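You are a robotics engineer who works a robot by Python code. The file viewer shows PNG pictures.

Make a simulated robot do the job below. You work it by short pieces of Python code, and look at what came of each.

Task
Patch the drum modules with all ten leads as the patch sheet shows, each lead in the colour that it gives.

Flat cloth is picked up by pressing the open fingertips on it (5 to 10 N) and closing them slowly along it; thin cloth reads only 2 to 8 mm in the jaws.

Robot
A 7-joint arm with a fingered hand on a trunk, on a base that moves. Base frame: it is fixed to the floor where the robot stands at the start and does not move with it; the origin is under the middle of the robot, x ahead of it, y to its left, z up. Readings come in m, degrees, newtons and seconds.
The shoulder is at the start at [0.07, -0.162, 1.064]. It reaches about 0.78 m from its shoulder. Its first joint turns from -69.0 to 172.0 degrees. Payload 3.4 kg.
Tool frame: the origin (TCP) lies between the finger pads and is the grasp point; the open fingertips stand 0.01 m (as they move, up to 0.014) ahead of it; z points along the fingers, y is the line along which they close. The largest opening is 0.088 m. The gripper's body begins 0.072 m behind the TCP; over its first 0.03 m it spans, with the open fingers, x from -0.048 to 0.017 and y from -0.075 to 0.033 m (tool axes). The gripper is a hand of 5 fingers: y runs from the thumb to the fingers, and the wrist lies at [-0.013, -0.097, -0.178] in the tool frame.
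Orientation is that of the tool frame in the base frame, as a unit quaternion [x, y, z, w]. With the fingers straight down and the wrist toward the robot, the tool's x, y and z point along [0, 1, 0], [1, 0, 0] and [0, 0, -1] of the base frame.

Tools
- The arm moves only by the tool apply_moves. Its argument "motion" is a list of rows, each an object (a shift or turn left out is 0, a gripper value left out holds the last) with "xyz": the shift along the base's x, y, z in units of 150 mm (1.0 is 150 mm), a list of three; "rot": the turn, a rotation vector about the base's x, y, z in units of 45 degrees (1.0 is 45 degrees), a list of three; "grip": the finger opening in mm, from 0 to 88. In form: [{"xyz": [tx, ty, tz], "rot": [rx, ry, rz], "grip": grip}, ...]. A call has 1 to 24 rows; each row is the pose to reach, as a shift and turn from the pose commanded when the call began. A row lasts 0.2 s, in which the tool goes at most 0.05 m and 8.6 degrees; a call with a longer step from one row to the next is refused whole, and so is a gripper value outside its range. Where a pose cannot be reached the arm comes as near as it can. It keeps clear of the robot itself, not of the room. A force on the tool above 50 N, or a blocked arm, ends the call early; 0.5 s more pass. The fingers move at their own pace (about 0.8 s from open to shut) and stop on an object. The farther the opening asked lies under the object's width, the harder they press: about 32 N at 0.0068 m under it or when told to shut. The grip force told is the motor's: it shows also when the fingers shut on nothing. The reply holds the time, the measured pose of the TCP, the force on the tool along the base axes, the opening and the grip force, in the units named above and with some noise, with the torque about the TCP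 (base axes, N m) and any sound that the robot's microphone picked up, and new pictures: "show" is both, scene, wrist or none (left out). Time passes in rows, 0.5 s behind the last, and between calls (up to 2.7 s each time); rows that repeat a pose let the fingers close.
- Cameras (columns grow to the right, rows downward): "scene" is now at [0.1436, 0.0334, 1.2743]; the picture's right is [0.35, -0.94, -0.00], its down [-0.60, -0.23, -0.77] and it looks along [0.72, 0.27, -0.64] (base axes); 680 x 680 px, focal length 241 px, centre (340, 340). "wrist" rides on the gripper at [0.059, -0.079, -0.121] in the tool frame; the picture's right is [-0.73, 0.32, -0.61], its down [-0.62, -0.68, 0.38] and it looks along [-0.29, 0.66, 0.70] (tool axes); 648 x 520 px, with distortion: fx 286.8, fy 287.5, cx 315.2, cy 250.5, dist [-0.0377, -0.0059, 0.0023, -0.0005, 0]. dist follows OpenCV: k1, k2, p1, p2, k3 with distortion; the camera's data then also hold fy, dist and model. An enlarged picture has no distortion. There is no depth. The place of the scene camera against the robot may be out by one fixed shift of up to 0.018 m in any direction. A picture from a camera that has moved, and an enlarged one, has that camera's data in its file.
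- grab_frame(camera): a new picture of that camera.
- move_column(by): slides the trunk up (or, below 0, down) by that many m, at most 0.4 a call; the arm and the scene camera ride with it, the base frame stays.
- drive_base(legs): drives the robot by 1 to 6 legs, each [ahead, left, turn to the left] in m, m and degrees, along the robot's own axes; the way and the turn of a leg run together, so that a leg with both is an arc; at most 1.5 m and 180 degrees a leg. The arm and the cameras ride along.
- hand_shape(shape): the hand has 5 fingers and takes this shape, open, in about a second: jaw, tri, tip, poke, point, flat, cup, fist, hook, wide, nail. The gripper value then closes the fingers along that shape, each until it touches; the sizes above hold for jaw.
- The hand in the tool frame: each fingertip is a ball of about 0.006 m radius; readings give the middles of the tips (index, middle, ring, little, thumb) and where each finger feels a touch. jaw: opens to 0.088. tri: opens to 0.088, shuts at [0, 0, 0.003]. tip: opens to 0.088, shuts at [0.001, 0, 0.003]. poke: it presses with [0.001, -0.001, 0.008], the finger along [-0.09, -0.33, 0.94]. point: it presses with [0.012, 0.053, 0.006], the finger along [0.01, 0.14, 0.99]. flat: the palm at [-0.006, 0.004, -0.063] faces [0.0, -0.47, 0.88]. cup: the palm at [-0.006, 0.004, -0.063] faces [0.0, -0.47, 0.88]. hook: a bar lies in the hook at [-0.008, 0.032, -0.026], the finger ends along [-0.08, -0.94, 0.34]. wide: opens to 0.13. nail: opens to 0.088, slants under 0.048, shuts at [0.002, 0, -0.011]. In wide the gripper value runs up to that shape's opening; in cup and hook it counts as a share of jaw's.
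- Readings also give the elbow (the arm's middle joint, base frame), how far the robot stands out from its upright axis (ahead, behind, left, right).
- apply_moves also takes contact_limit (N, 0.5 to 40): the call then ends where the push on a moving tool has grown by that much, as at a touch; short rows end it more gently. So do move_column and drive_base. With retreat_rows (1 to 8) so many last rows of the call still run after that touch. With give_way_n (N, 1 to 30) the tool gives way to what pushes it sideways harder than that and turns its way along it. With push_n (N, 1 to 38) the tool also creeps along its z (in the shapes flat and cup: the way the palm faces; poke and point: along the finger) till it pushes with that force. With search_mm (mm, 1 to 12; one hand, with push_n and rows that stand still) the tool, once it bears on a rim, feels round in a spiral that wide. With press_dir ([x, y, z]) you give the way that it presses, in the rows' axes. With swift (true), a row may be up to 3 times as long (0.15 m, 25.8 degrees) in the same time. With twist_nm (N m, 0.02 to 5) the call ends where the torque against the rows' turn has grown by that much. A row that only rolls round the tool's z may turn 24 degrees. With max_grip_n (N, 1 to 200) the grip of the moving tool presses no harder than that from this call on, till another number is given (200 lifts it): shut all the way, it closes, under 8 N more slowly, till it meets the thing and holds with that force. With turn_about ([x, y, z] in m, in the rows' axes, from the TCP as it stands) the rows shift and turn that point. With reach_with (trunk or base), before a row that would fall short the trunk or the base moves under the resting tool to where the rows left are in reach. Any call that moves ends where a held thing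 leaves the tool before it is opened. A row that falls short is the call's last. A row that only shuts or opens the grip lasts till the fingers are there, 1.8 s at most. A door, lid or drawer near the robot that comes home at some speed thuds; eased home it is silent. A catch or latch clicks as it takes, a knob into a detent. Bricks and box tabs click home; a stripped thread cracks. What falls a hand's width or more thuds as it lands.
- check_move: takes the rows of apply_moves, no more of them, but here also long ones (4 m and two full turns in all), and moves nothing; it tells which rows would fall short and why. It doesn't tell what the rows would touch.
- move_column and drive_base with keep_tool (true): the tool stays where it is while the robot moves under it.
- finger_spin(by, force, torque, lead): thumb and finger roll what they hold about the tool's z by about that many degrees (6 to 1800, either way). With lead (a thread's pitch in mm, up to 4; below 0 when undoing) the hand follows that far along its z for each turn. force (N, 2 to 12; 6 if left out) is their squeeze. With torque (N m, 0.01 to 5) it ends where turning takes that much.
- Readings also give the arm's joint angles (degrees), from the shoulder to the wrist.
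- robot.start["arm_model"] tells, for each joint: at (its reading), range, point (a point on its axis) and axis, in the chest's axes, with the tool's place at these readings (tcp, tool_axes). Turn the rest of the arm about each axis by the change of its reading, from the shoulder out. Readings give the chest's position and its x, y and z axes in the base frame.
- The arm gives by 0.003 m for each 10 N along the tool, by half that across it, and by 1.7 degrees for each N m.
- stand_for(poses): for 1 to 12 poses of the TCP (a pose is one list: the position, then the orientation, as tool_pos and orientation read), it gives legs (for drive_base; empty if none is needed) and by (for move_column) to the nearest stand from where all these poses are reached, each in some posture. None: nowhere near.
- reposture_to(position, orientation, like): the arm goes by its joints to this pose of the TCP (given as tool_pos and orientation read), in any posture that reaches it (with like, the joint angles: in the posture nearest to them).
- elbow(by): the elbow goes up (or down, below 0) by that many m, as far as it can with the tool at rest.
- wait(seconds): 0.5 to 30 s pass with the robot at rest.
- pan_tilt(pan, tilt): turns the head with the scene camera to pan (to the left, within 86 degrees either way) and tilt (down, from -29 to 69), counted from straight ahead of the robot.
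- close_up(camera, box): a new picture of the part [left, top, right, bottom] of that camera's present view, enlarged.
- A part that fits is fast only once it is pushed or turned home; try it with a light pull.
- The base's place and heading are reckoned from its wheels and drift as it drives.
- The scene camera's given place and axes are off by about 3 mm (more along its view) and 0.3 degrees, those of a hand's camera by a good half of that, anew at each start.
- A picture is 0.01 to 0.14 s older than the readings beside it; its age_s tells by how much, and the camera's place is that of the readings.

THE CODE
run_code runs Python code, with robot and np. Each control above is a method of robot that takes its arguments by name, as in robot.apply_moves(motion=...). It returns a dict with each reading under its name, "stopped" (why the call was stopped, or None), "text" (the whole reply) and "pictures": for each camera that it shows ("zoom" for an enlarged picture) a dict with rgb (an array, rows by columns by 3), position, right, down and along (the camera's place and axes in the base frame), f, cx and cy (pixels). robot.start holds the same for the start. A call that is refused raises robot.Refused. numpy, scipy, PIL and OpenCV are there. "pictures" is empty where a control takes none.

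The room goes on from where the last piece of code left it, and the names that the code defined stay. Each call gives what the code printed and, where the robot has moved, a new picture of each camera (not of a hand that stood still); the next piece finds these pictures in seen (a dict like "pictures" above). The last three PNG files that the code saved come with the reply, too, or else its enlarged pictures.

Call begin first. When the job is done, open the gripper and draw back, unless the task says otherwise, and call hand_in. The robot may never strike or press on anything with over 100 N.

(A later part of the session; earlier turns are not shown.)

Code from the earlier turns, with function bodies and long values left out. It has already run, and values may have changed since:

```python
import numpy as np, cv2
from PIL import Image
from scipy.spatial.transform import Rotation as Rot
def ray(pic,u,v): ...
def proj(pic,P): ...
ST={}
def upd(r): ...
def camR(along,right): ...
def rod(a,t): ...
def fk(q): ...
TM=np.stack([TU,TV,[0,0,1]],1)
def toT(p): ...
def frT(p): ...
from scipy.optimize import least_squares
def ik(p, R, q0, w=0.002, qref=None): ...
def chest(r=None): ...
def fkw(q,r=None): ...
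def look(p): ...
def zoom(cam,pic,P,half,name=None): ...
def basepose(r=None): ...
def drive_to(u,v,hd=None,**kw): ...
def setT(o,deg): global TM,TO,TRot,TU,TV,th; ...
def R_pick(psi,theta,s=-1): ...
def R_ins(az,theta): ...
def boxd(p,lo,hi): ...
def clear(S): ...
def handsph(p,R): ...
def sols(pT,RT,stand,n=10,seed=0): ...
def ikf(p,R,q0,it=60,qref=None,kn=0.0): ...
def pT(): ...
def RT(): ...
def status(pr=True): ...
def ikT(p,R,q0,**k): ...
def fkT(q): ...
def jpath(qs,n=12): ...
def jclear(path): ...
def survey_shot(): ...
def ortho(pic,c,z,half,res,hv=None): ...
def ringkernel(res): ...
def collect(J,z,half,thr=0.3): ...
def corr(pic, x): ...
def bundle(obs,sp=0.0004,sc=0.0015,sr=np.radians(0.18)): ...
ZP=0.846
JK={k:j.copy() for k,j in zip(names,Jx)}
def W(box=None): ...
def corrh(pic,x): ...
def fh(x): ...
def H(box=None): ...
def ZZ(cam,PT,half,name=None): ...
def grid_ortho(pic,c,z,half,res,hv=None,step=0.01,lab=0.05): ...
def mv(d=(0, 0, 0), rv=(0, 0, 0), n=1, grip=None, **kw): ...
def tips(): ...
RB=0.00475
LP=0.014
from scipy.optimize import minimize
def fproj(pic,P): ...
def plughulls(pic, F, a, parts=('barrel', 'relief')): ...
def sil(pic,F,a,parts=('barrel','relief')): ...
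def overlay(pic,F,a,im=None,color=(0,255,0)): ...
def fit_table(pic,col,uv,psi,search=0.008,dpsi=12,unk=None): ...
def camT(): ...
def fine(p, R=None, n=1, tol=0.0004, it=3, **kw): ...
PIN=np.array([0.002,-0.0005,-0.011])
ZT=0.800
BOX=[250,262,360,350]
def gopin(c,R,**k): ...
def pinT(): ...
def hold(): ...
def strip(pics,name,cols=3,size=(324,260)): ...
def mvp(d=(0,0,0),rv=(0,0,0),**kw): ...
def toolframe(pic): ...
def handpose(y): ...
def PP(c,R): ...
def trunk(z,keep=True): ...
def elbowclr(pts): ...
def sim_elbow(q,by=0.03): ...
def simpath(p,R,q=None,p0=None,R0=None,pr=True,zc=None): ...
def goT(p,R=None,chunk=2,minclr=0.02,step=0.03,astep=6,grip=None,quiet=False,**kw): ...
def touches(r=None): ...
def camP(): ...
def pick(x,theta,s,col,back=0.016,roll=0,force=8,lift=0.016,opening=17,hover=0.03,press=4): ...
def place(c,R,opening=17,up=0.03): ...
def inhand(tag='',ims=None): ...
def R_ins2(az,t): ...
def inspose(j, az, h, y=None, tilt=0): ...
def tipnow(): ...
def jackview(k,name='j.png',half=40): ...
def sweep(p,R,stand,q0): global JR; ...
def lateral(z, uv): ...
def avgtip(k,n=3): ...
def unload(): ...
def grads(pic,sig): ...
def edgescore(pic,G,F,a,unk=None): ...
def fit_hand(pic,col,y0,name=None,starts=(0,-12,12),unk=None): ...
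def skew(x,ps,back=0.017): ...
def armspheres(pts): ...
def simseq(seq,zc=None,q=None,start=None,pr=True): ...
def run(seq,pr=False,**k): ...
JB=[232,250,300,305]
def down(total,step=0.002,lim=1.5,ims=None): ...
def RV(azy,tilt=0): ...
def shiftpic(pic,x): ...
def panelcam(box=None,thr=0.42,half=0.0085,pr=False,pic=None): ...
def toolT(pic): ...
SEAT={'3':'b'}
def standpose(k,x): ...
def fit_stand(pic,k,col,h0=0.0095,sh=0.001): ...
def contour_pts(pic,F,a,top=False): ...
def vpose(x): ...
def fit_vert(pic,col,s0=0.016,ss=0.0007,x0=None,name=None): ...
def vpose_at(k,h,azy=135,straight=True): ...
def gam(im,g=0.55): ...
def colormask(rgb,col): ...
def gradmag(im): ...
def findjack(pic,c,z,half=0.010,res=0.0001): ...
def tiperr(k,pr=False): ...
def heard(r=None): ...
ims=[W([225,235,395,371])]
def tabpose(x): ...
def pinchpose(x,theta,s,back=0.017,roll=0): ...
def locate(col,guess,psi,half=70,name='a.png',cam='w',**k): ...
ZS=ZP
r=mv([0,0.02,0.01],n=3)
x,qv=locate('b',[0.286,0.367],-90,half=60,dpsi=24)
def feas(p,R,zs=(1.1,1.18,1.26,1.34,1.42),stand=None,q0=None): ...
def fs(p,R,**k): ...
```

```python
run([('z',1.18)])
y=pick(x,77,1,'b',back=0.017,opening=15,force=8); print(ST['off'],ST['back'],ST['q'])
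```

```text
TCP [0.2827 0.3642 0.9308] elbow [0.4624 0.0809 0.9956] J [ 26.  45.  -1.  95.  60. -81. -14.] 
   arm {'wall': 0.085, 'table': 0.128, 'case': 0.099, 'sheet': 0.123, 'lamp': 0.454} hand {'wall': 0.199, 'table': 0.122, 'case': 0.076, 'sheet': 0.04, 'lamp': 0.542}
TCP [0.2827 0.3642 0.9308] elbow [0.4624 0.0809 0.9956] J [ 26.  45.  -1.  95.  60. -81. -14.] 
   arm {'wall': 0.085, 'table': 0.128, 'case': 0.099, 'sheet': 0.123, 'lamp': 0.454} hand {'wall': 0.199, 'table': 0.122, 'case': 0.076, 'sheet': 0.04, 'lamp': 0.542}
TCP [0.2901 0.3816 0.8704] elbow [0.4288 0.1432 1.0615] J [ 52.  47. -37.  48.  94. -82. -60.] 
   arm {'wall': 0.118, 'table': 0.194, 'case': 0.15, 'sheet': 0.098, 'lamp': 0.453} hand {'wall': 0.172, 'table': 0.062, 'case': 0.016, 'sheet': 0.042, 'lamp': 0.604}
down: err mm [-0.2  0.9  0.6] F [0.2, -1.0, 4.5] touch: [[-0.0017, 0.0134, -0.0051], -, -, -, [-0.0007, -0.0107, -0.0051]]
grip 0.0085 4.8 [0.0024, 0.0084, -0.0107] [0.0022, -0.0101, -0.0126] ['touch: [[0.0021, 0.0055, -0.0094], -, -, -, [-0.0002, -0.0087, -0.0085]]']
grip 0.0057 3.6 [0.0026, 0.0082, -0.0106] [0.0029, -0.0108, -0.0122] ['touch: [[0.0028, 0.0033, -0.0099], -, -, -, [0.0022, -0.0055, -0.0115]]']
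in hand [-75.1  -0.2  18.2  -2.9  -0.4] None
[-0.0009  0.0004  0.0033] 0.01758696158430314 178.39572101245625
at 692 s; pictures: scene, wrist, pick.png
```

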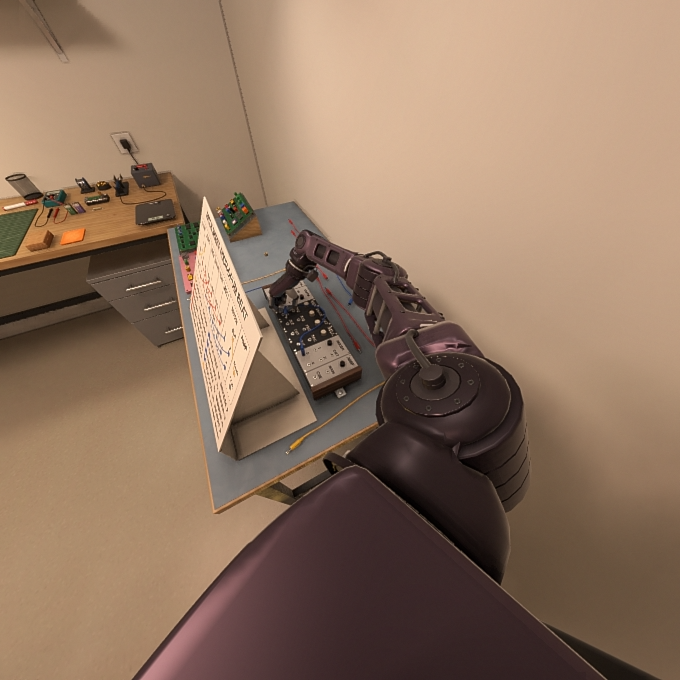

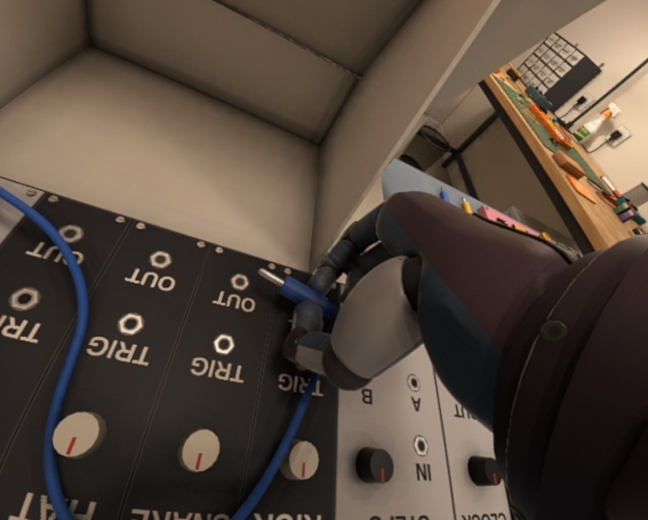

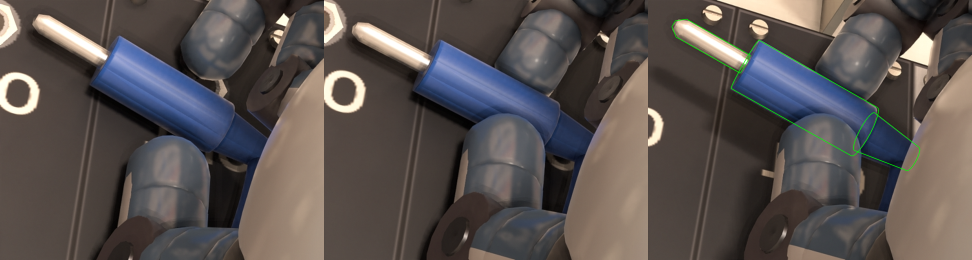

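```python
for az in (110,118,125):
    p,R=inspose(JK['SO'],az,-0.006); S=handsph(p,R); cam=S[-1]; print(az,'cam',cam.round(3),fs(p,R,zs=(1.1,1.18,1.26)),clear(S)['case'])
    seq=[PP([0.295,0.36,0.90],R_pick(-100,100,1)),PP([0.295,0.345,0.915],R_pick(az-190,135,1)),inspose(JK['SO'],az,0.022),(p,R)]
    print(simseq(seq,pr=False),ST['qsim'].round())
```

```text
110 cam [0.407 0.252 0.844 0.019]     3    12     2 -0.009
True [   1.   24.   24.   91.   92.  -60. -151.]
118 cam [0.419 0.27  0.844 0.019]     4    12    -2 0.003
True [   4.   28.   22.   84.   98.  -68. -157.]
125 cam [0.427 0.287 0.844 0.019]     6     9    -7 0.011
True [   8.   30.   22.   77.  100.  -77. -161.]
at 692 s; pictures: none, as the robot has not moved
```

```python
az=123
run([PP([0.295,0.365,0.90],R_pick(-100,100,1)),PP([0.295,0.345,0.915],R_pick(az-190,135,1)),inspose(JK['SO'],az,0.022)],step=0.02,astep=5)
ims=[]; inhand('',ims)
GB=[190,215,310,311]
z=W(GB)
for k in JK:
    uv=fproj(z,frT([*JK[k],ZP])[None])[0]
    if 20<uv[0]<628 and 20<uv[1]<500 and (frT([*JK[k],ZP])-z['position'])@z['along']>0:
        o=findjack(z,JK[k],ZP,half=0.02); print(k,uv.round(),round(o[0],2),np.round(o[1],1),((o[2]-JK[k])*1000).round(1))
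strip([z]+ims,'s.png',cols=2,size=(648,520))
```

```text
TCP [0.2768 0.3506 0.8989] elbow [ 0.4573 -0.0017  0.9346] J [   5.   34.   18.   85.  104.  -69. -154.] 
   arm {'wall': 0.09, 'table': 0.067, 'case': 0.056, 'sheet': 0.139, 'lamp': 0.451} hand {'wall': 0.12, 'table': 0.053, 'case': 0.019, 'sheet': 0.045, 'lamp': 0.687}
 hand [-71.5   0.3  18.4  -2.5  -1.4] grip 0.005 3.7 pinch [0.283 0.342 0.9  ]
SO [136. 196.] 0.62 [151.  205.5] [-8.2  4.1]
at 709 s; pictures: scene, wrist, s.png
```

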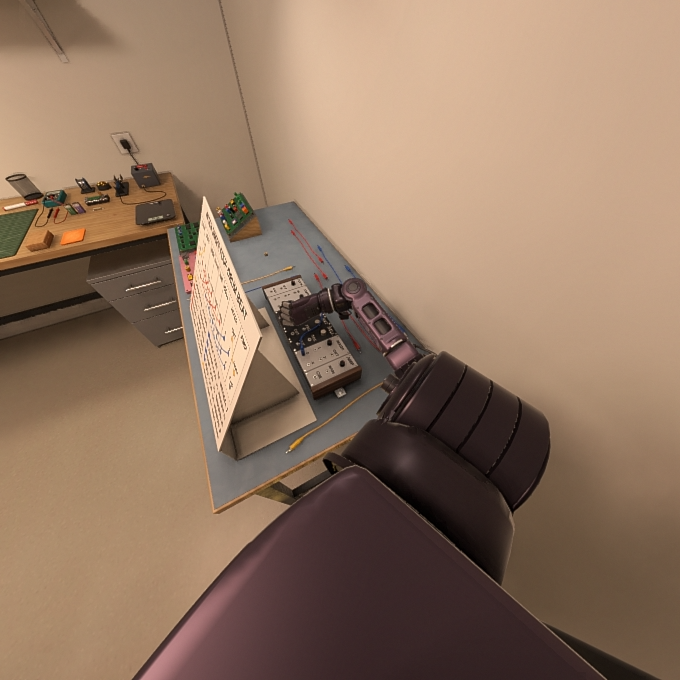

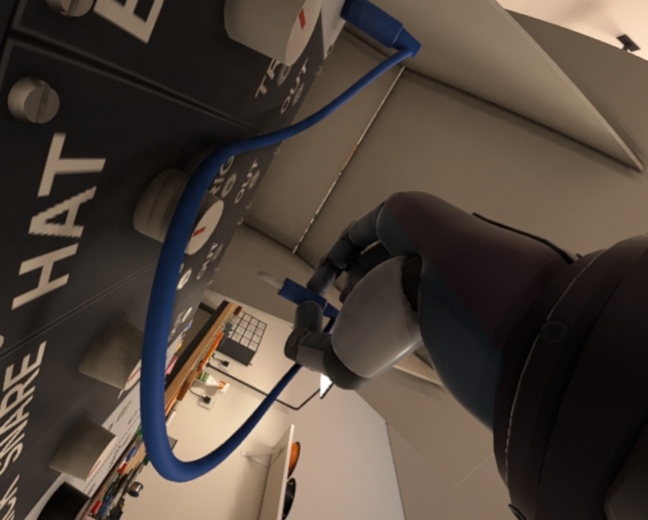

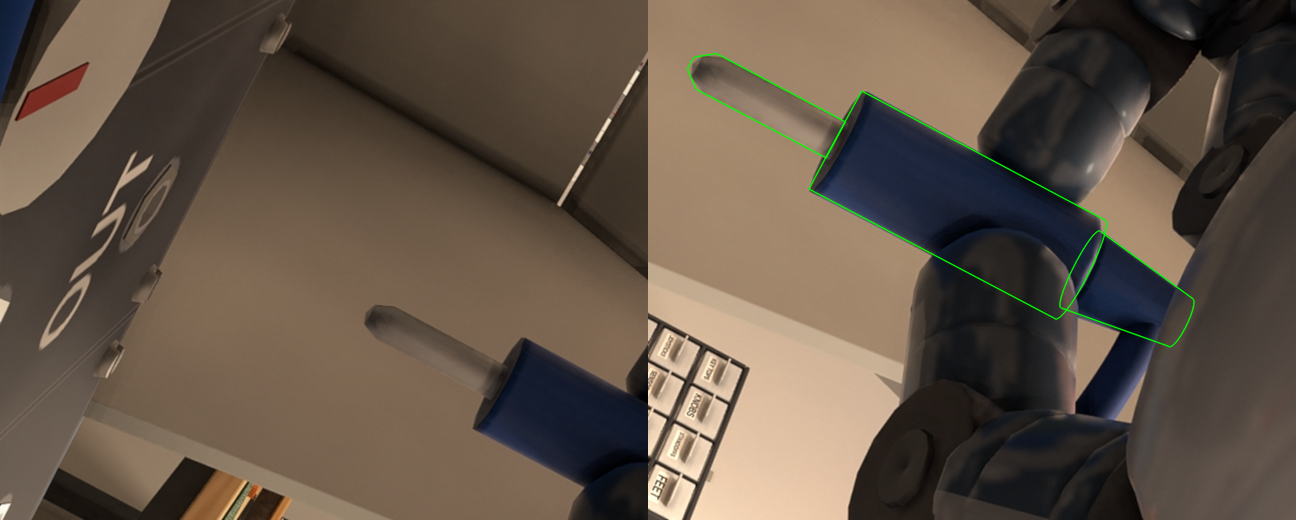

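```python
def resect(pr=True,thr=0.33,maxd=0.24,half=0.018):
    w=W(); obs=[]
    for k in JK:
        if k in SEAT: continue
        P_=frT([*JK[k],ZP]); dd=(P_-w['position'])@w['along']
        if dd<0.03 or np.linalg.norm(P_-w['position'])>maxd: continue
        u,v=proj(w,P_)[0]
        if not(15<u<420 and 15<v<505): continue
        hx=54; u=np.clip(u,hx,648-hx); v=np.clip(v,43,520-43); z=W([round(u-hx),round(v-43),round(u+hx),round(v+43)])
        o=findjack(z,JK[k],ZP,half=half)
        if o[0]>thr: obs.append((k,ray(z,*o[1])[1],o[0]))
    if not obs: return w,0
    P_=np.array([frT([*JK[k],ZP]) for k,_,_ in obs]); D=np.array([d/np.linalg.norm(d) for _,d,_ in obs]); c=np.array(w['position'])
    def f(x):
        V=P_-(c+x[:3]); V/=np.linalg.norm(V,axis=1)[:,None]
        return np.r_[(np.cross(Rot.from_rotvec(x[3:]).apply(D),V)/0.001).ravel(),x[:3]/0.002,x[3:]/0.005]
    s=least_squares(f,np.zeros(6),loss='soft_l1',x_scale=0.001); q=dict(w); q['position']=c+s.x[:3]
    for k in ('right','down','along'): q[k]=Rot.from_rotvec(s.x[3:]).apply(w[k])
    if pr: print('resect',[(k,round(sc_,2)) for k,_,sc_ in obs],'shift',(s.x[:3]@TM*1000).round(1),np.degrees(s.x[3:]@TM).round(2),'res',np.linalg.norm(s.fun[:-6].reshape(-1,3),axis=1).round(1))
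    return q,len(obs)
def tipH(k,pr=True):
    q,n=resect(pr); pc,Rc=toolT(q); F,a=handpose(ST['y']); e=pc+Rc.apply(F+a*LP)-[*JK[k],ZP]
    dv=np.r_[JK[k]-toT(q['position'])[:2],0]; dv/=np.linalg.norm(dv); side=np.cross([0,0,1],dv)
    print('tipH',(e*1000).round(1),'depth',round(e@dv*1000,1),'side',round(e@side*1000,1),'n',n,'axis',np.degrees(Rc.apply(a)[:2]).round(1)); return e,dv,side,Rc.apply(a)
e,dv,side,a=tipH('SO'); print((tipnow()[0]-[*JK['SO'],ZP])*1000)
```

```text
resect [('C', 0.39), ('B', 0.43), ('KO', 0.69), ('ST', 0.65), ('SO', 0.63), ('HT', 0.65), ('HO', 0.55), ('BT', 0.41), ('BO', 0.6)] shift [ 1.2  0.4 -1.4] [-0.07 -0.01  0.39] res [41.7  0.4  0.6  0.5  0.2  0.3  0.7  0.7  0.5]
tipH [-0.5 -1.  21.7] depth -0.0 side 1.1 n 9 axis [-2.5  2.5]
[-1.2545 -0.451  23.1658]
at 709 s; pictures: 1119_zoom.png, 1120_zoom.png, 1121_zoom.png
```

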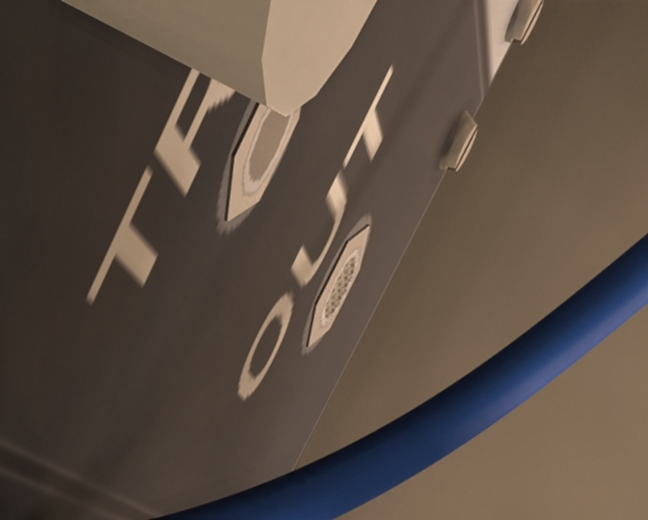

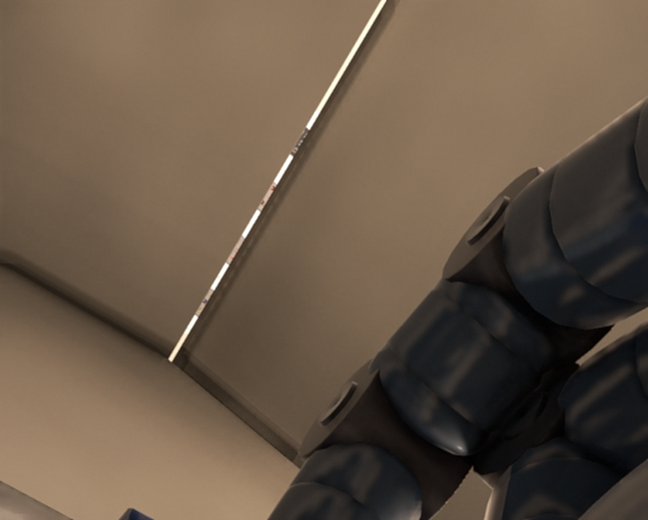

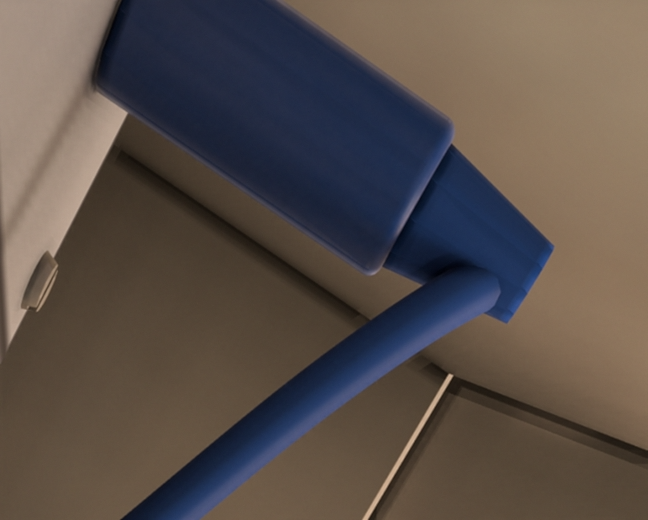

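```python
def nopic(): Image.fromarray(np.zeros((8,8,3),'uint8')).save('n.png')
def mvt(d,rv=(0,0,0),**kw):
    F,a=handpose(ST['y']); return mv(d,rv,turn_about=ST['R'].apply(F+a*LP).tolist(),**kw)
r=mvt([-e[0],-e[1],0.015-e[2]],np.degrees(np.cross(a,[0,0,-1.])),n=4,contact_limit=3); print(r['stopped'],r['force'])
inhand(); e,dv,side,a=tipH('SO')
r=mv(np.array([-e[0],-e[1],0.003-e[2]])+dv*0.001,n=4,contact_limit=3); print(r['stopped'],r['force'])
ims=[W(JB)]; r,d=down(0.008,ims=ims); strip([gam(i['rgb'],0.7) for i in ims],'s.png',cols=3,size=(432,347))
```

```text
None [0.2, -0.6, -0.4]
 hand [-71.3   0.4  18.4  -2.6  -1.3] grip 0.005 3.8 pinch [0.281 0.344 0.895]
resect [('COUT', 0.37), ('B', 0.4), ('D', 0.43), ('KO', 0.7), ('ST', 0.68), ('SO', 0.64), ('HT', 0.64), ('HO', 0.6), ('BT', 0.54), ('BO', 0.61)] shift [ 0.9 -0.1 -0.7] [-0.03  0.01  0.33] res [2.3 1.5 1.  0.6 0.7 0.1 0.5 0.2 0.3 0.2]
tipH [-0.8  0.7 14.7] depth 1.0 side -0.3 n 10 axis [-0.3  0.6]
None [0.3, 0.4, -0.6]
2.0 [0.0, -0.2, -0.6] None 0.005 | 4.0 [-0.1, -0.2, 0.2] None 0.005 | 6.0 [0.0, -0.1, 1.6] None 0.005 | 8.0 [0.1, 0.6, 0.6] None 0.0044 |
at 714 s; pictures: scene, wrist, s.png
```

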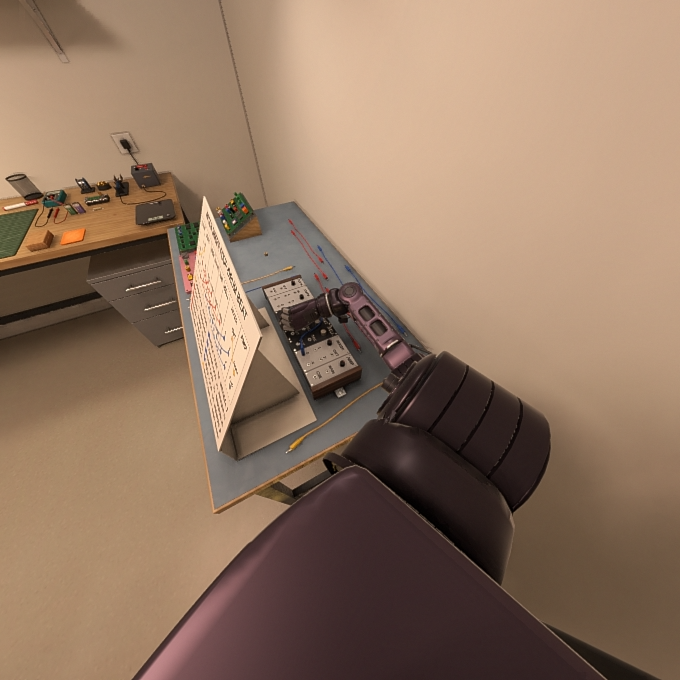

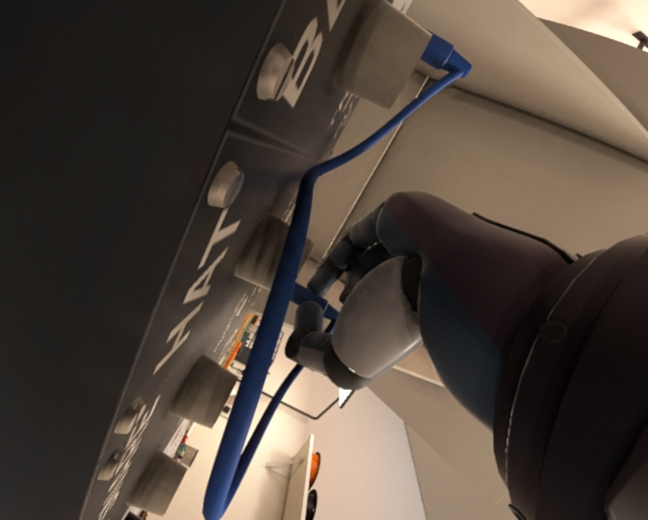

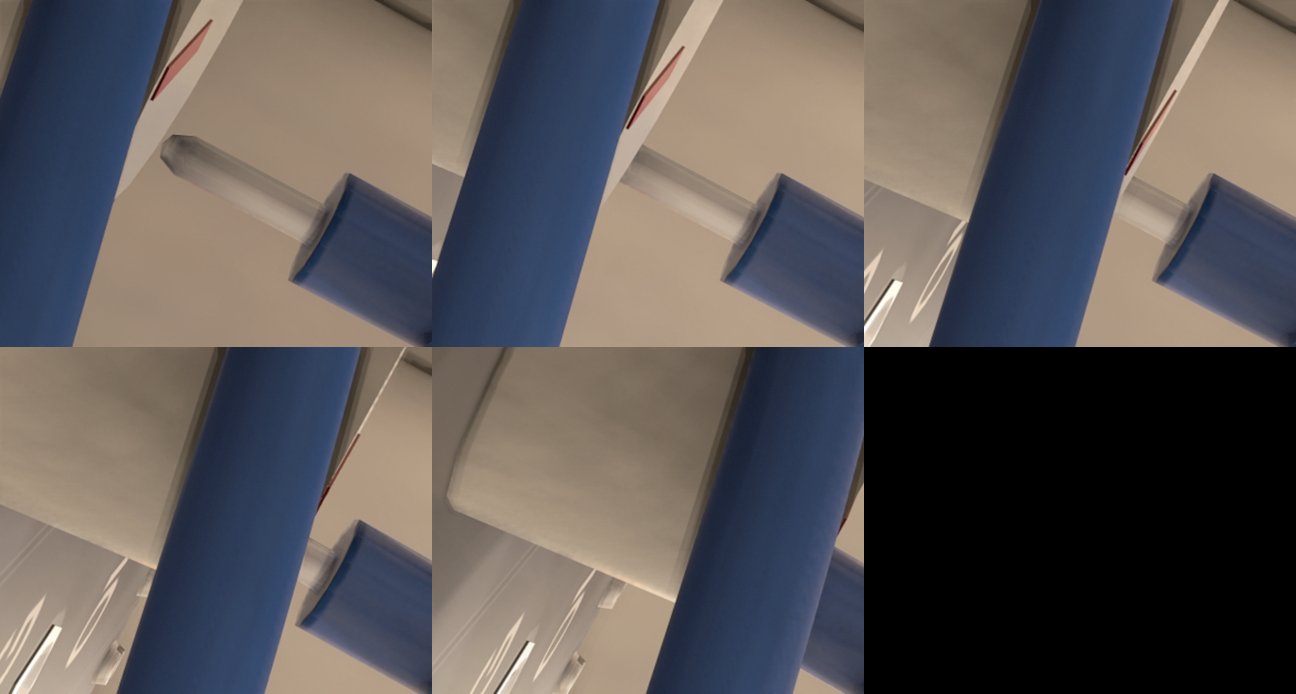

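```python
z=W(BOX); pt,Rt=toolframe(z); F,a=handpose(ST['y']); im=overlay(dict(z,rgb=gam(z['rgb'],0.7)),pt+Rt.apply(F),Rt.apply(a))
h=ZZ('h',[0.29,0.35,0.87],57); Image.fromarray(np.hstack([im,cv2.resize(gam(h['rgb'],0.7),(520,520))])).save('z.png'); print((tipnow()[0]-[*JK['SO'],ZP])*1000,touches())
```

```text
[-2.1765  1.5035 -3.7549] touch: [[0.0027, 0.0031, -0.0094], -, -, -, [0.0021, -0.0063, -0.0104]]
at 714 s; pictures: z.png
```

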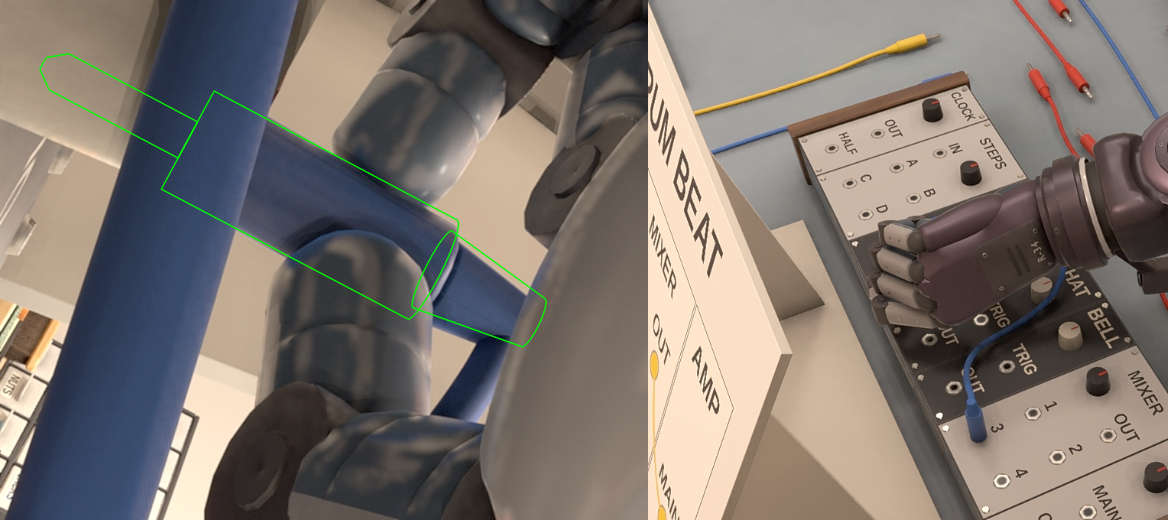

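```python
for i in range(3):
    r=mv([0,0,-0.0015],n=3); print(r['force'],r['grip_width'])
    if r['force'][2]>2.8: break
def release_h():
    r=mv(grip=22,n=2); hz=RT().apply([0,0,1]); hz[2]=0; hz/=np.linalg.norm(hz)
    r=mv(-hz*0.012+[0,0,0.012],n=3); r=mv(-hz*0.008+[0,0,0.035],n=3)
release_h(); SEAT['SO']='b'
SO=JK['SO']
seq=[PP([0.295,0.335,0.94],R_pick(-85,135,1)),('z',1.30),PP([0.29,0.34,0.945],R_pick(-110,105,1)),([SO[0],SO[1],0.935],RV(135))]
run(seq)
r=upd(robot.hand_shape(shape='poke')); print(r['fingertips'])
z=panelcam([190,235,360,371],pr=True); xs,q=fit_stand(z,'SO','b',h0=0.009); print(xs,q)
Image.fromarray(overlay(z,*standpose('SO',xs))).save('z.png')
```

```text
[-0.1, -0.4, 2.3] 0.0042
[-0.7, 0.3, 2.6] 0.0039
[-0.3, -0.3, 3.6] 0.0034
TCP [0.2944 0.3429 0.9335] elbow [ 0.4243 -0.0237  1.0251] J [   3.   26.   19.   95.   62.  -65. -106.] 
   arm {'wall': 0.123, 'table': 0.158, 'case': 0.143, 'sheet': 0.143, 'lamp': 0.339} hand {'wall': 0.171, 'table': 0.126, 'case': 0.08, 'sheet': 0.047, 'lamp': 0.575}
TCP [0.2814 0.3478 0.9362] elbow [0.4486 0.0431 1.0734] J [ 15.  38.  -1.  90.  52. -69. -22.] 
   arm {'wall': 0.098, 'table': 0.205, 'case': 0.176, 'sheet': 0.113, 'lamp': 0.336} hand {'wall': 0.211, 'table': 0.128, 'case': 0.082, 'sheet': 0.035, 'lamp': 0.531}
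[[0.0009, 0.0, 0.0028], [-0.0077, -0.0025, -0.0352], [-0.0195, -0.0059, -0.0421], [-0.0331, -0.0073, -0.0463], [0.0121, 0.002, -0.0296]]
panel ['KT', 'KO'] shift [ 0.4 -0.  -0. ] [ 0.   -0.02 -0.01] res 0.0
[ 0.0246 -0.0594  0.0097  0.0001  0.0002] 0.9905903666087692
at 734 s; pictures: scene, wrist, z.png
```

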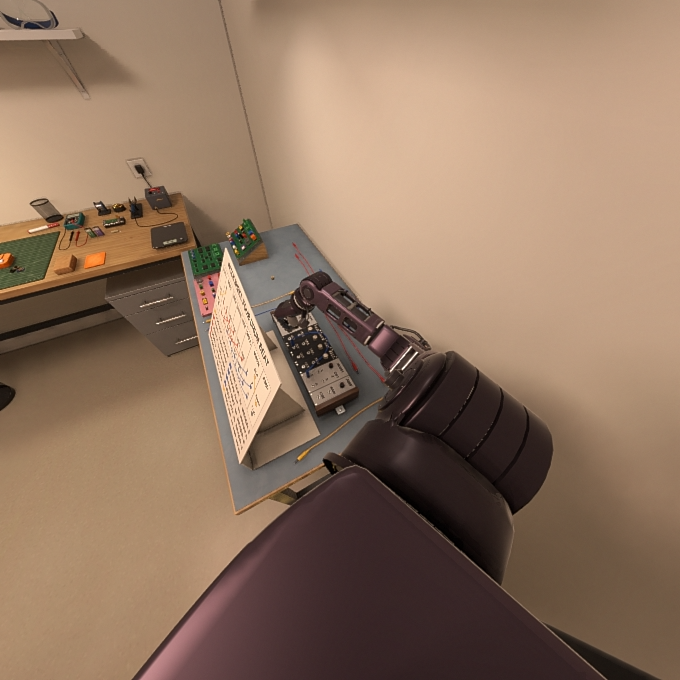

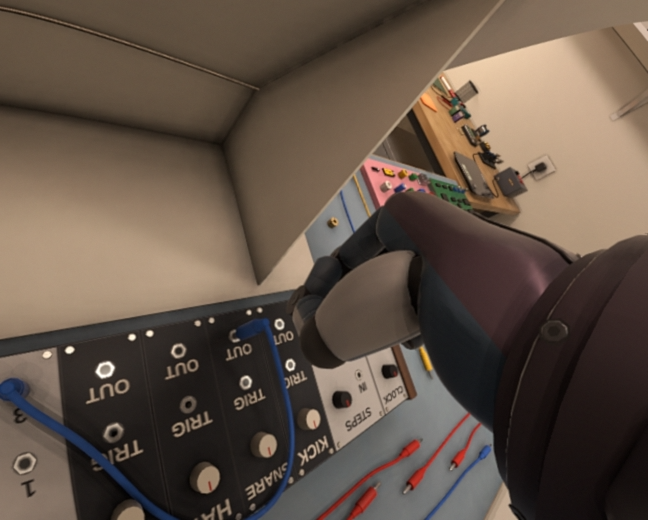

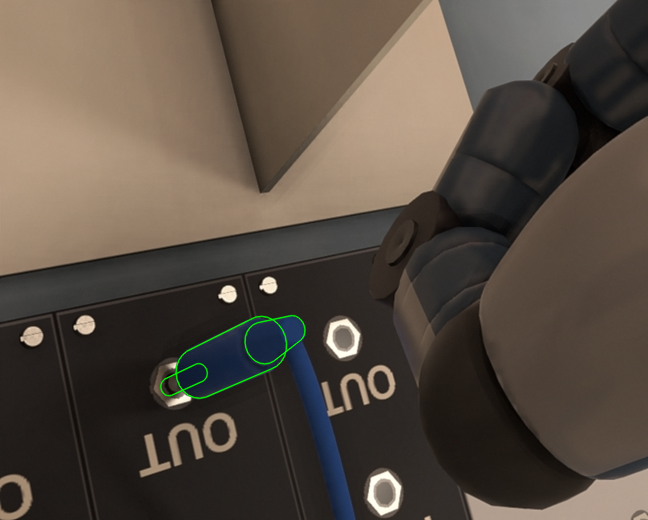

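```python
import re
def tpt(i=0):
    t=touches()
    if t=='none': return None
    items=re.findall(r'\[[^\[\]]*\]|(?<![\d.e\[ ])-|(?<=[ \[])-(?=[,\]])',t[8:])
    return None if items[i]=='-' else np.array(eval(items[i]))
PB2=[150,262,330,406]
def fingererr(top):
    z=panelcam(PB2,thr=0.4,half=0.0095); pc,Rc=toolT(z); c=pc+Rc.apply(ST['r']['fingertips'][0]); e=c-[0,0,0.006]-top
    print('finger err',(e*1000).round(1),'n',z['n']); return e,z
z=panelcam(PB2,pr=True); xs,q=fit_stand(z,'SO','b',h0=0.009); F,a=standpose('SO',xs); top=toT(F-a*0.034); print(xs,top)
e,z=fingererr(top); r=mv([-e[0],-e[1],0.008-e[2]],n=4,contact_limit=2)
for i in range(3):
    e,z=fingererr(top)
    if np.hypot(*e[:2])<0.0005 and e[2]<0.004: break
    r=mv([-e[0],-e[1],0.003-e[2]],n=3,contact_limit=2)
ims=[z]
for i in range(5):
    r=mv([0,0,-0.0015],n=2); print(r['force'],touches())
    if r['force'][2]>1.8: break
e,z=fingererr(top); ims.append(z); h=ZZ('h',[0.285,0.346,0.88],25)
strip(ims+[gam(h['rgb'],0.7)],'s.png',size=(432,347))
```

```text
panel ['KT', 'KO', 'ST', 'HO'] shift [ 0.3 -0.4  0.4] [ 0.04 -0.03  0.07] res 0.4
[ 0.0239 -0.0602  0.0096  0.      0.0001] [0.2811 0.3486 0.8895]
finger err [ 0.  -2.1 37.5] n 4
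finger err [-0.7 -0.   8.6] n 4
finger err [-0.2 -0.9  3. ] n 3
finger err [-0.3  0.7  2.7] n 3
[-0.6, 0.3, 0.3] none
[0.0, 0.1, 0.6] touch: [[0.003, 0.003, 0.0092], -, -, -, -]
[0.6, 0.7, 3.0] touch: [[0.0032, 0.0034, 0.0094], -, -, -, -]
finger err [ 1.2 -0.9 -0.8] n 2
at 740 s; pictures: scene, wrist, s.png
```

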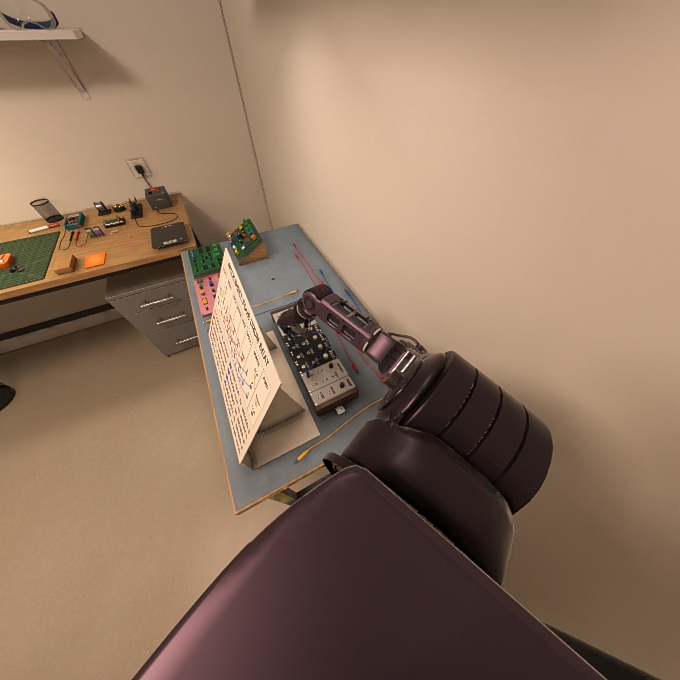

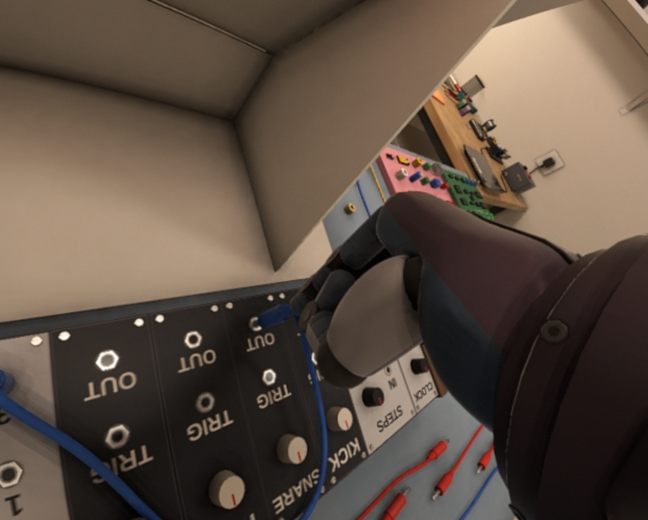

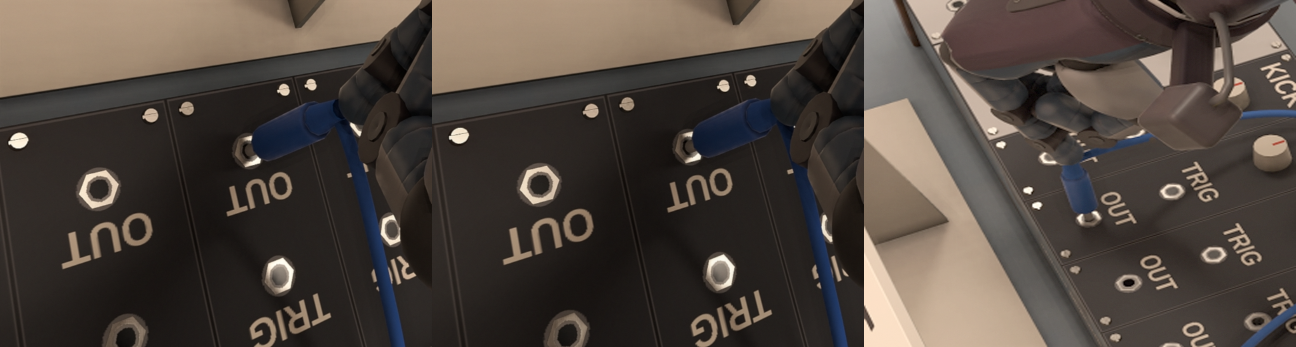

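```python
print(ST['r']['fingertips'],ST['r']['grip_width'])
ims=[]
for i in range(12):
    r=mv([0,0,-0.0015],n=2); t=tpt(); ft=np.array(r['fingertips'][0])
    print(i,r['force'],None if t is None else ((t-ft)*1000).round(1),ft,heard())
    if i%2==1: ims.append(W([225,280,335,368]))
    if heard() or r['force'][2]>16 or t is None or np.hypot(*(t-ft)[:2])>0.0035 or np.hypot(*r['force'][:2])>3.5: break
ims.append(W([225,280,335,368])); strip([gam(i['rgb'],0.7) for i in ims],'s.png',size=(432,347))
```

```text
[[0.0016, 0.0, 0.003], [-0.0081, -0.003, -0.04], [-0.0219, -0.0064, -0.046], [-0.0319, -0.0069, -0.0519], [0.0057, -0.0029, -0.0354]] 0.0
0 [0.1, -0.6, 2.4] [-0.1  2.   7.4] [0.0022 0.0001 0.0023] []
1 [-1.0, 0.8, 2.6] [ 0.3 -0.3  4.9] [0.0022 0.0001 0.0023] []
2 [-0.3, 0.0, 4.5] [-0.7 -0.1  4.2] [0.0022 0.0001 0.0023] []
3 [-0.1, -0.4, 3.4] [0.8 0.6 4.7] [ 0.0014 -0.0024  0.0014] []
4 [-0.7, -0.9, 6.0] [-0.5  0.3  3.6] [ 0.0017 -0.0008  0.0022] []
5 [0.5, -1.0, 7.3] [-1.2 -0.2  4.9] [0.0032 0.0022 0.0026] []
6 [-1.4, 0.5, 6.9] [0.  0.6 5. ] [ 0.0015 -0.0009  0.0017] []
7 [-1.3, 2.7, 8.0] [-0.9 -0.3  4.9] [ 0.0029 -0.0034  0.001 ] []
8 [-4.9, 4.5, 9.8] [-0.7  0.6  4.8] [ 0.004  -0.0046 -0.0001] []
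at 748 s; pictures: scene, wrist, s.png
```

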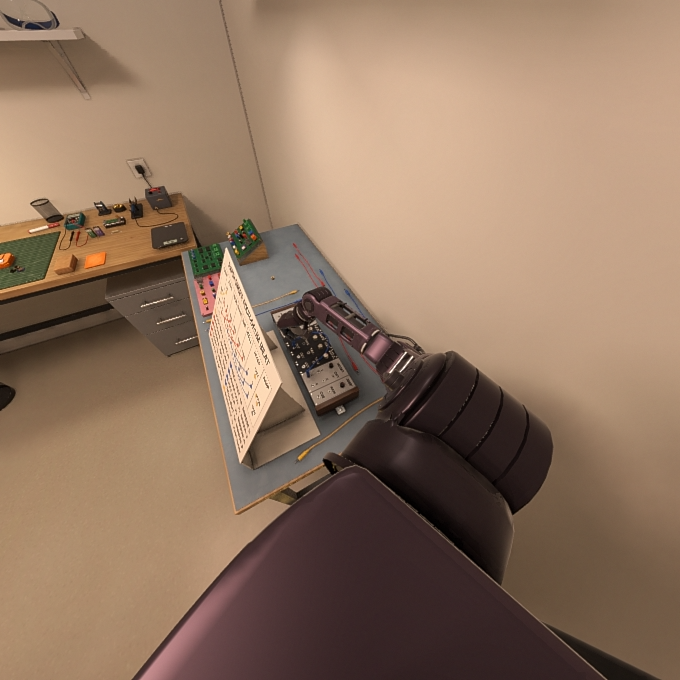

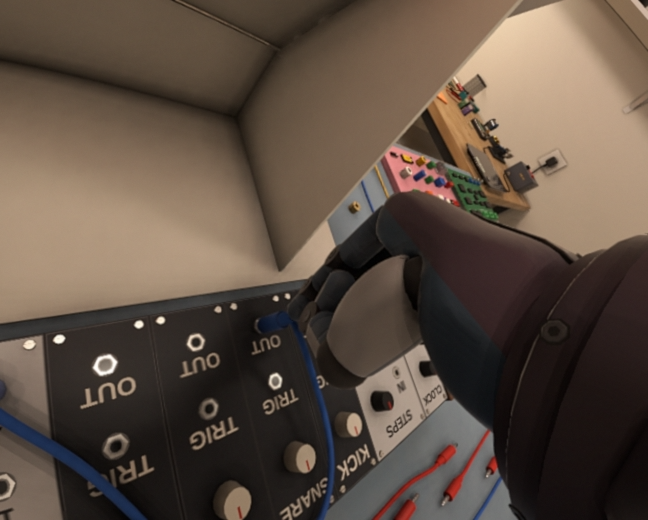

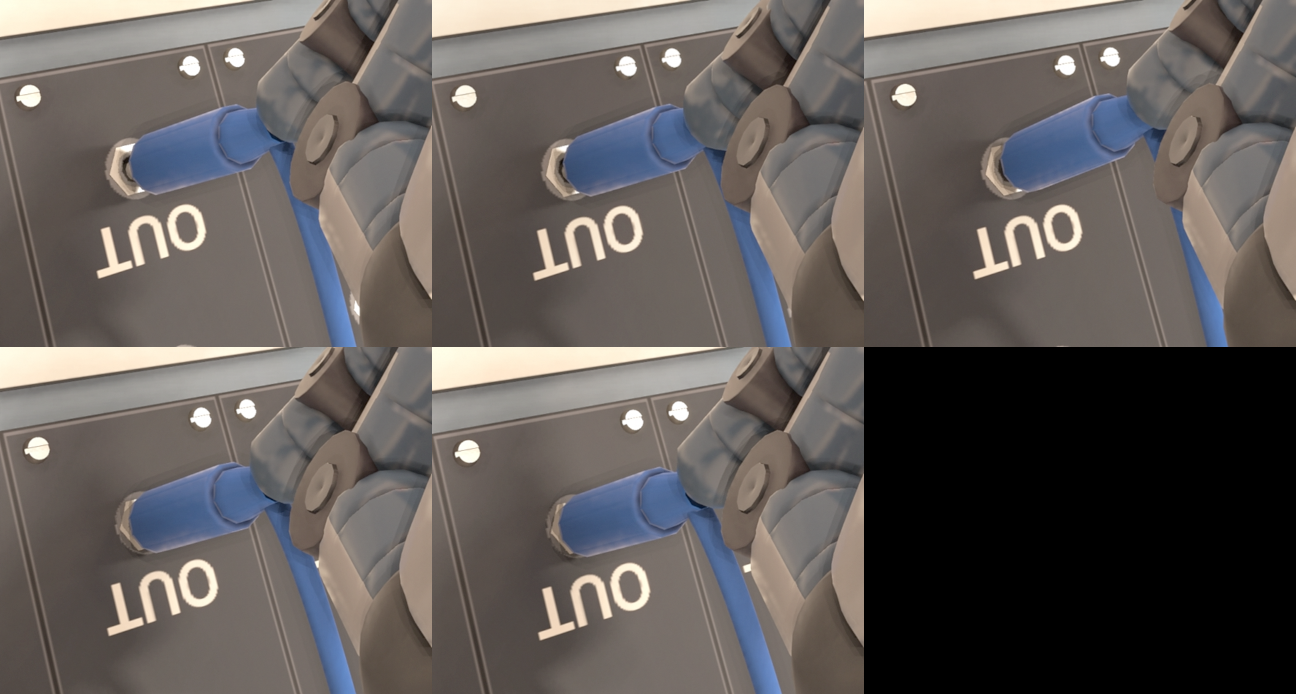

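```python
def FT_(r=None): return np.array((r or ST['r'])['force'])@TM
ims=[]
for i in range(10):
    f=FT_(); lat=np.clip(f[:2]*0.0005,-0.002,0.002) if np.hypot(*f[:2])>1.2 else np.zeros(2)
    r=mv([*lat,-0.0012 if np.hypot(*f[:2])<4 else 0],n=2); t=tpt(); ft=np.array(r['fingertips'][0])
    print(i,FT_().round(1),None if t is None else ((t-ft)*1000).round(1),ft,heard())
    if i%2==1: ims.append(W([225,280,335,368]))
    if heard() or r['force'][2]>16 or t is None or np.hypot(*(t-ft)[:2])>0.004: break
ims.append(W([225,280,335,368])); strip([gam(i['rgb'],0.7) for i in ims],'s.png',size=(432,347))
```

```text
0 [-2.9  3.6 10.1] [-0.7 -1.   2.8] [ 0.0026 -0.0065  0.0007] []
1 [-2.   2.4  8.4] [-1.1 -0.3  5.2] [ 0.0026 -0.0076 -0.0006] []
2 [-1.   1.7  9.8] [-1.2 -1.7  5.5] [ 0.0048 -0.0086 -0.0021] []
3 [-2.6  0.1  7.6] [-0.4 -2.2  2.7] [ 0.0025 -0.0068 -0.0012] []
4 [-0.1  0.3  0.2] [ 0.1 -5.5  0.6] [ 0.0017 -0.0013  0.001 ] []
at 752 s; pictures: scene, wrist, s.png
```

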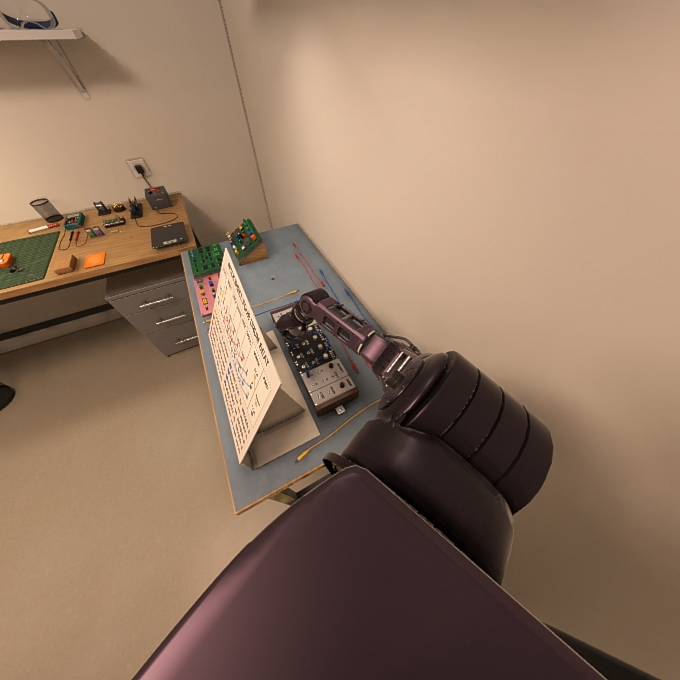

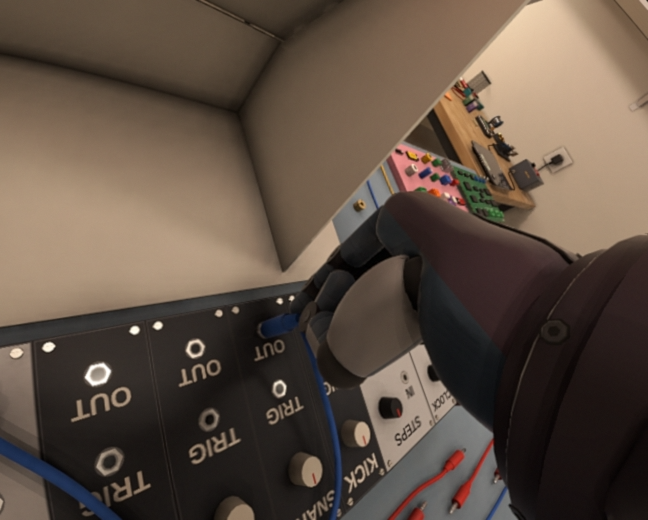

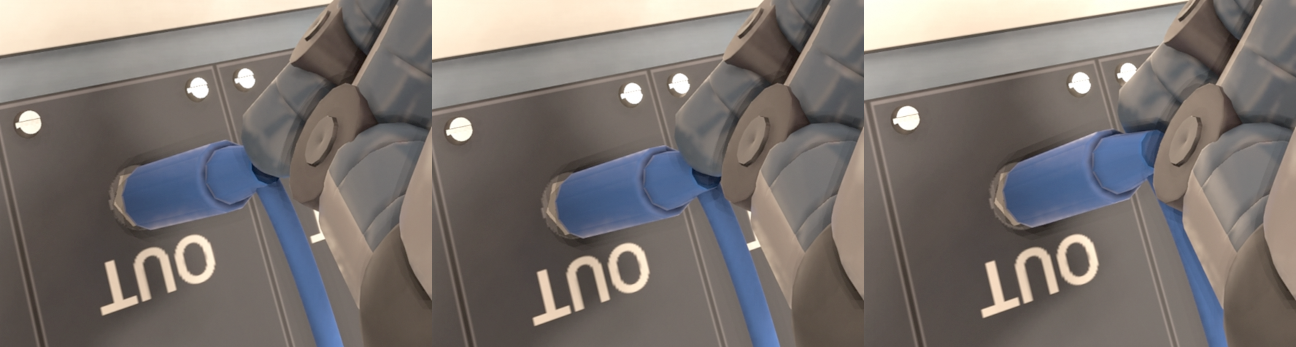

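```python
r=mv([-0.001,0.001,0.018],n=4)
FD=np.array([-0.09,-0.33,0.94]); FD/=np.linalg.norm(FD)
def RP(azy):
    R=RV(azy); a=R.apply(FD); ax=np.cross(a,[0,0,-1.]); return Rot.from_rotvec(ax/np.linalg.norm(ax)*np.arccos(-a[2]))*R
R=RP(135); FP=np.array([0.0016,0,0.003])
run([(np.array([*SO,0.905])-R.apply(FP),R)],step=0.015,astep=5)
PB3=[190,275,370,419]
z=panelcam(PB3,pr=True,thr=0.4,half=0.0095); xs,q=fit_stand(z,'SO','b',h0=0.003,sh=0.002); print(xs,q,ST['r']['fingertips'][0])
Image.fromarray(overlay(z,*standpose('SO',xs))).save('z.png')
```

```text
TCP [0.283  0.347  0.9069] elbow [0.4503 0.0002 1.0499] J [  5.  34.   8.  83.  72. -51. -44.] 
   arm {'wall': 0.097, 'table': 0.182, 'case': 0.146, 'sheet': 0.145, 'lamp': 0.337} hand {'wall': 0.162, 'table': 0.096, 'case': 0.05, 'sheet': 0.049, 'lamp': 0.604}
panel ['KT', 'KO', 'ST'] shift [ 0.9 -1.   0.1] [ 0.   -0.03  0.07] res 0.4
[-0.0155  0.0104  0.004  -0.0001  0.0001] 0.901768145294964 [0.0019, 0.0, 0.003]
at 755 s; pictures: scene, wrist, z.png
```

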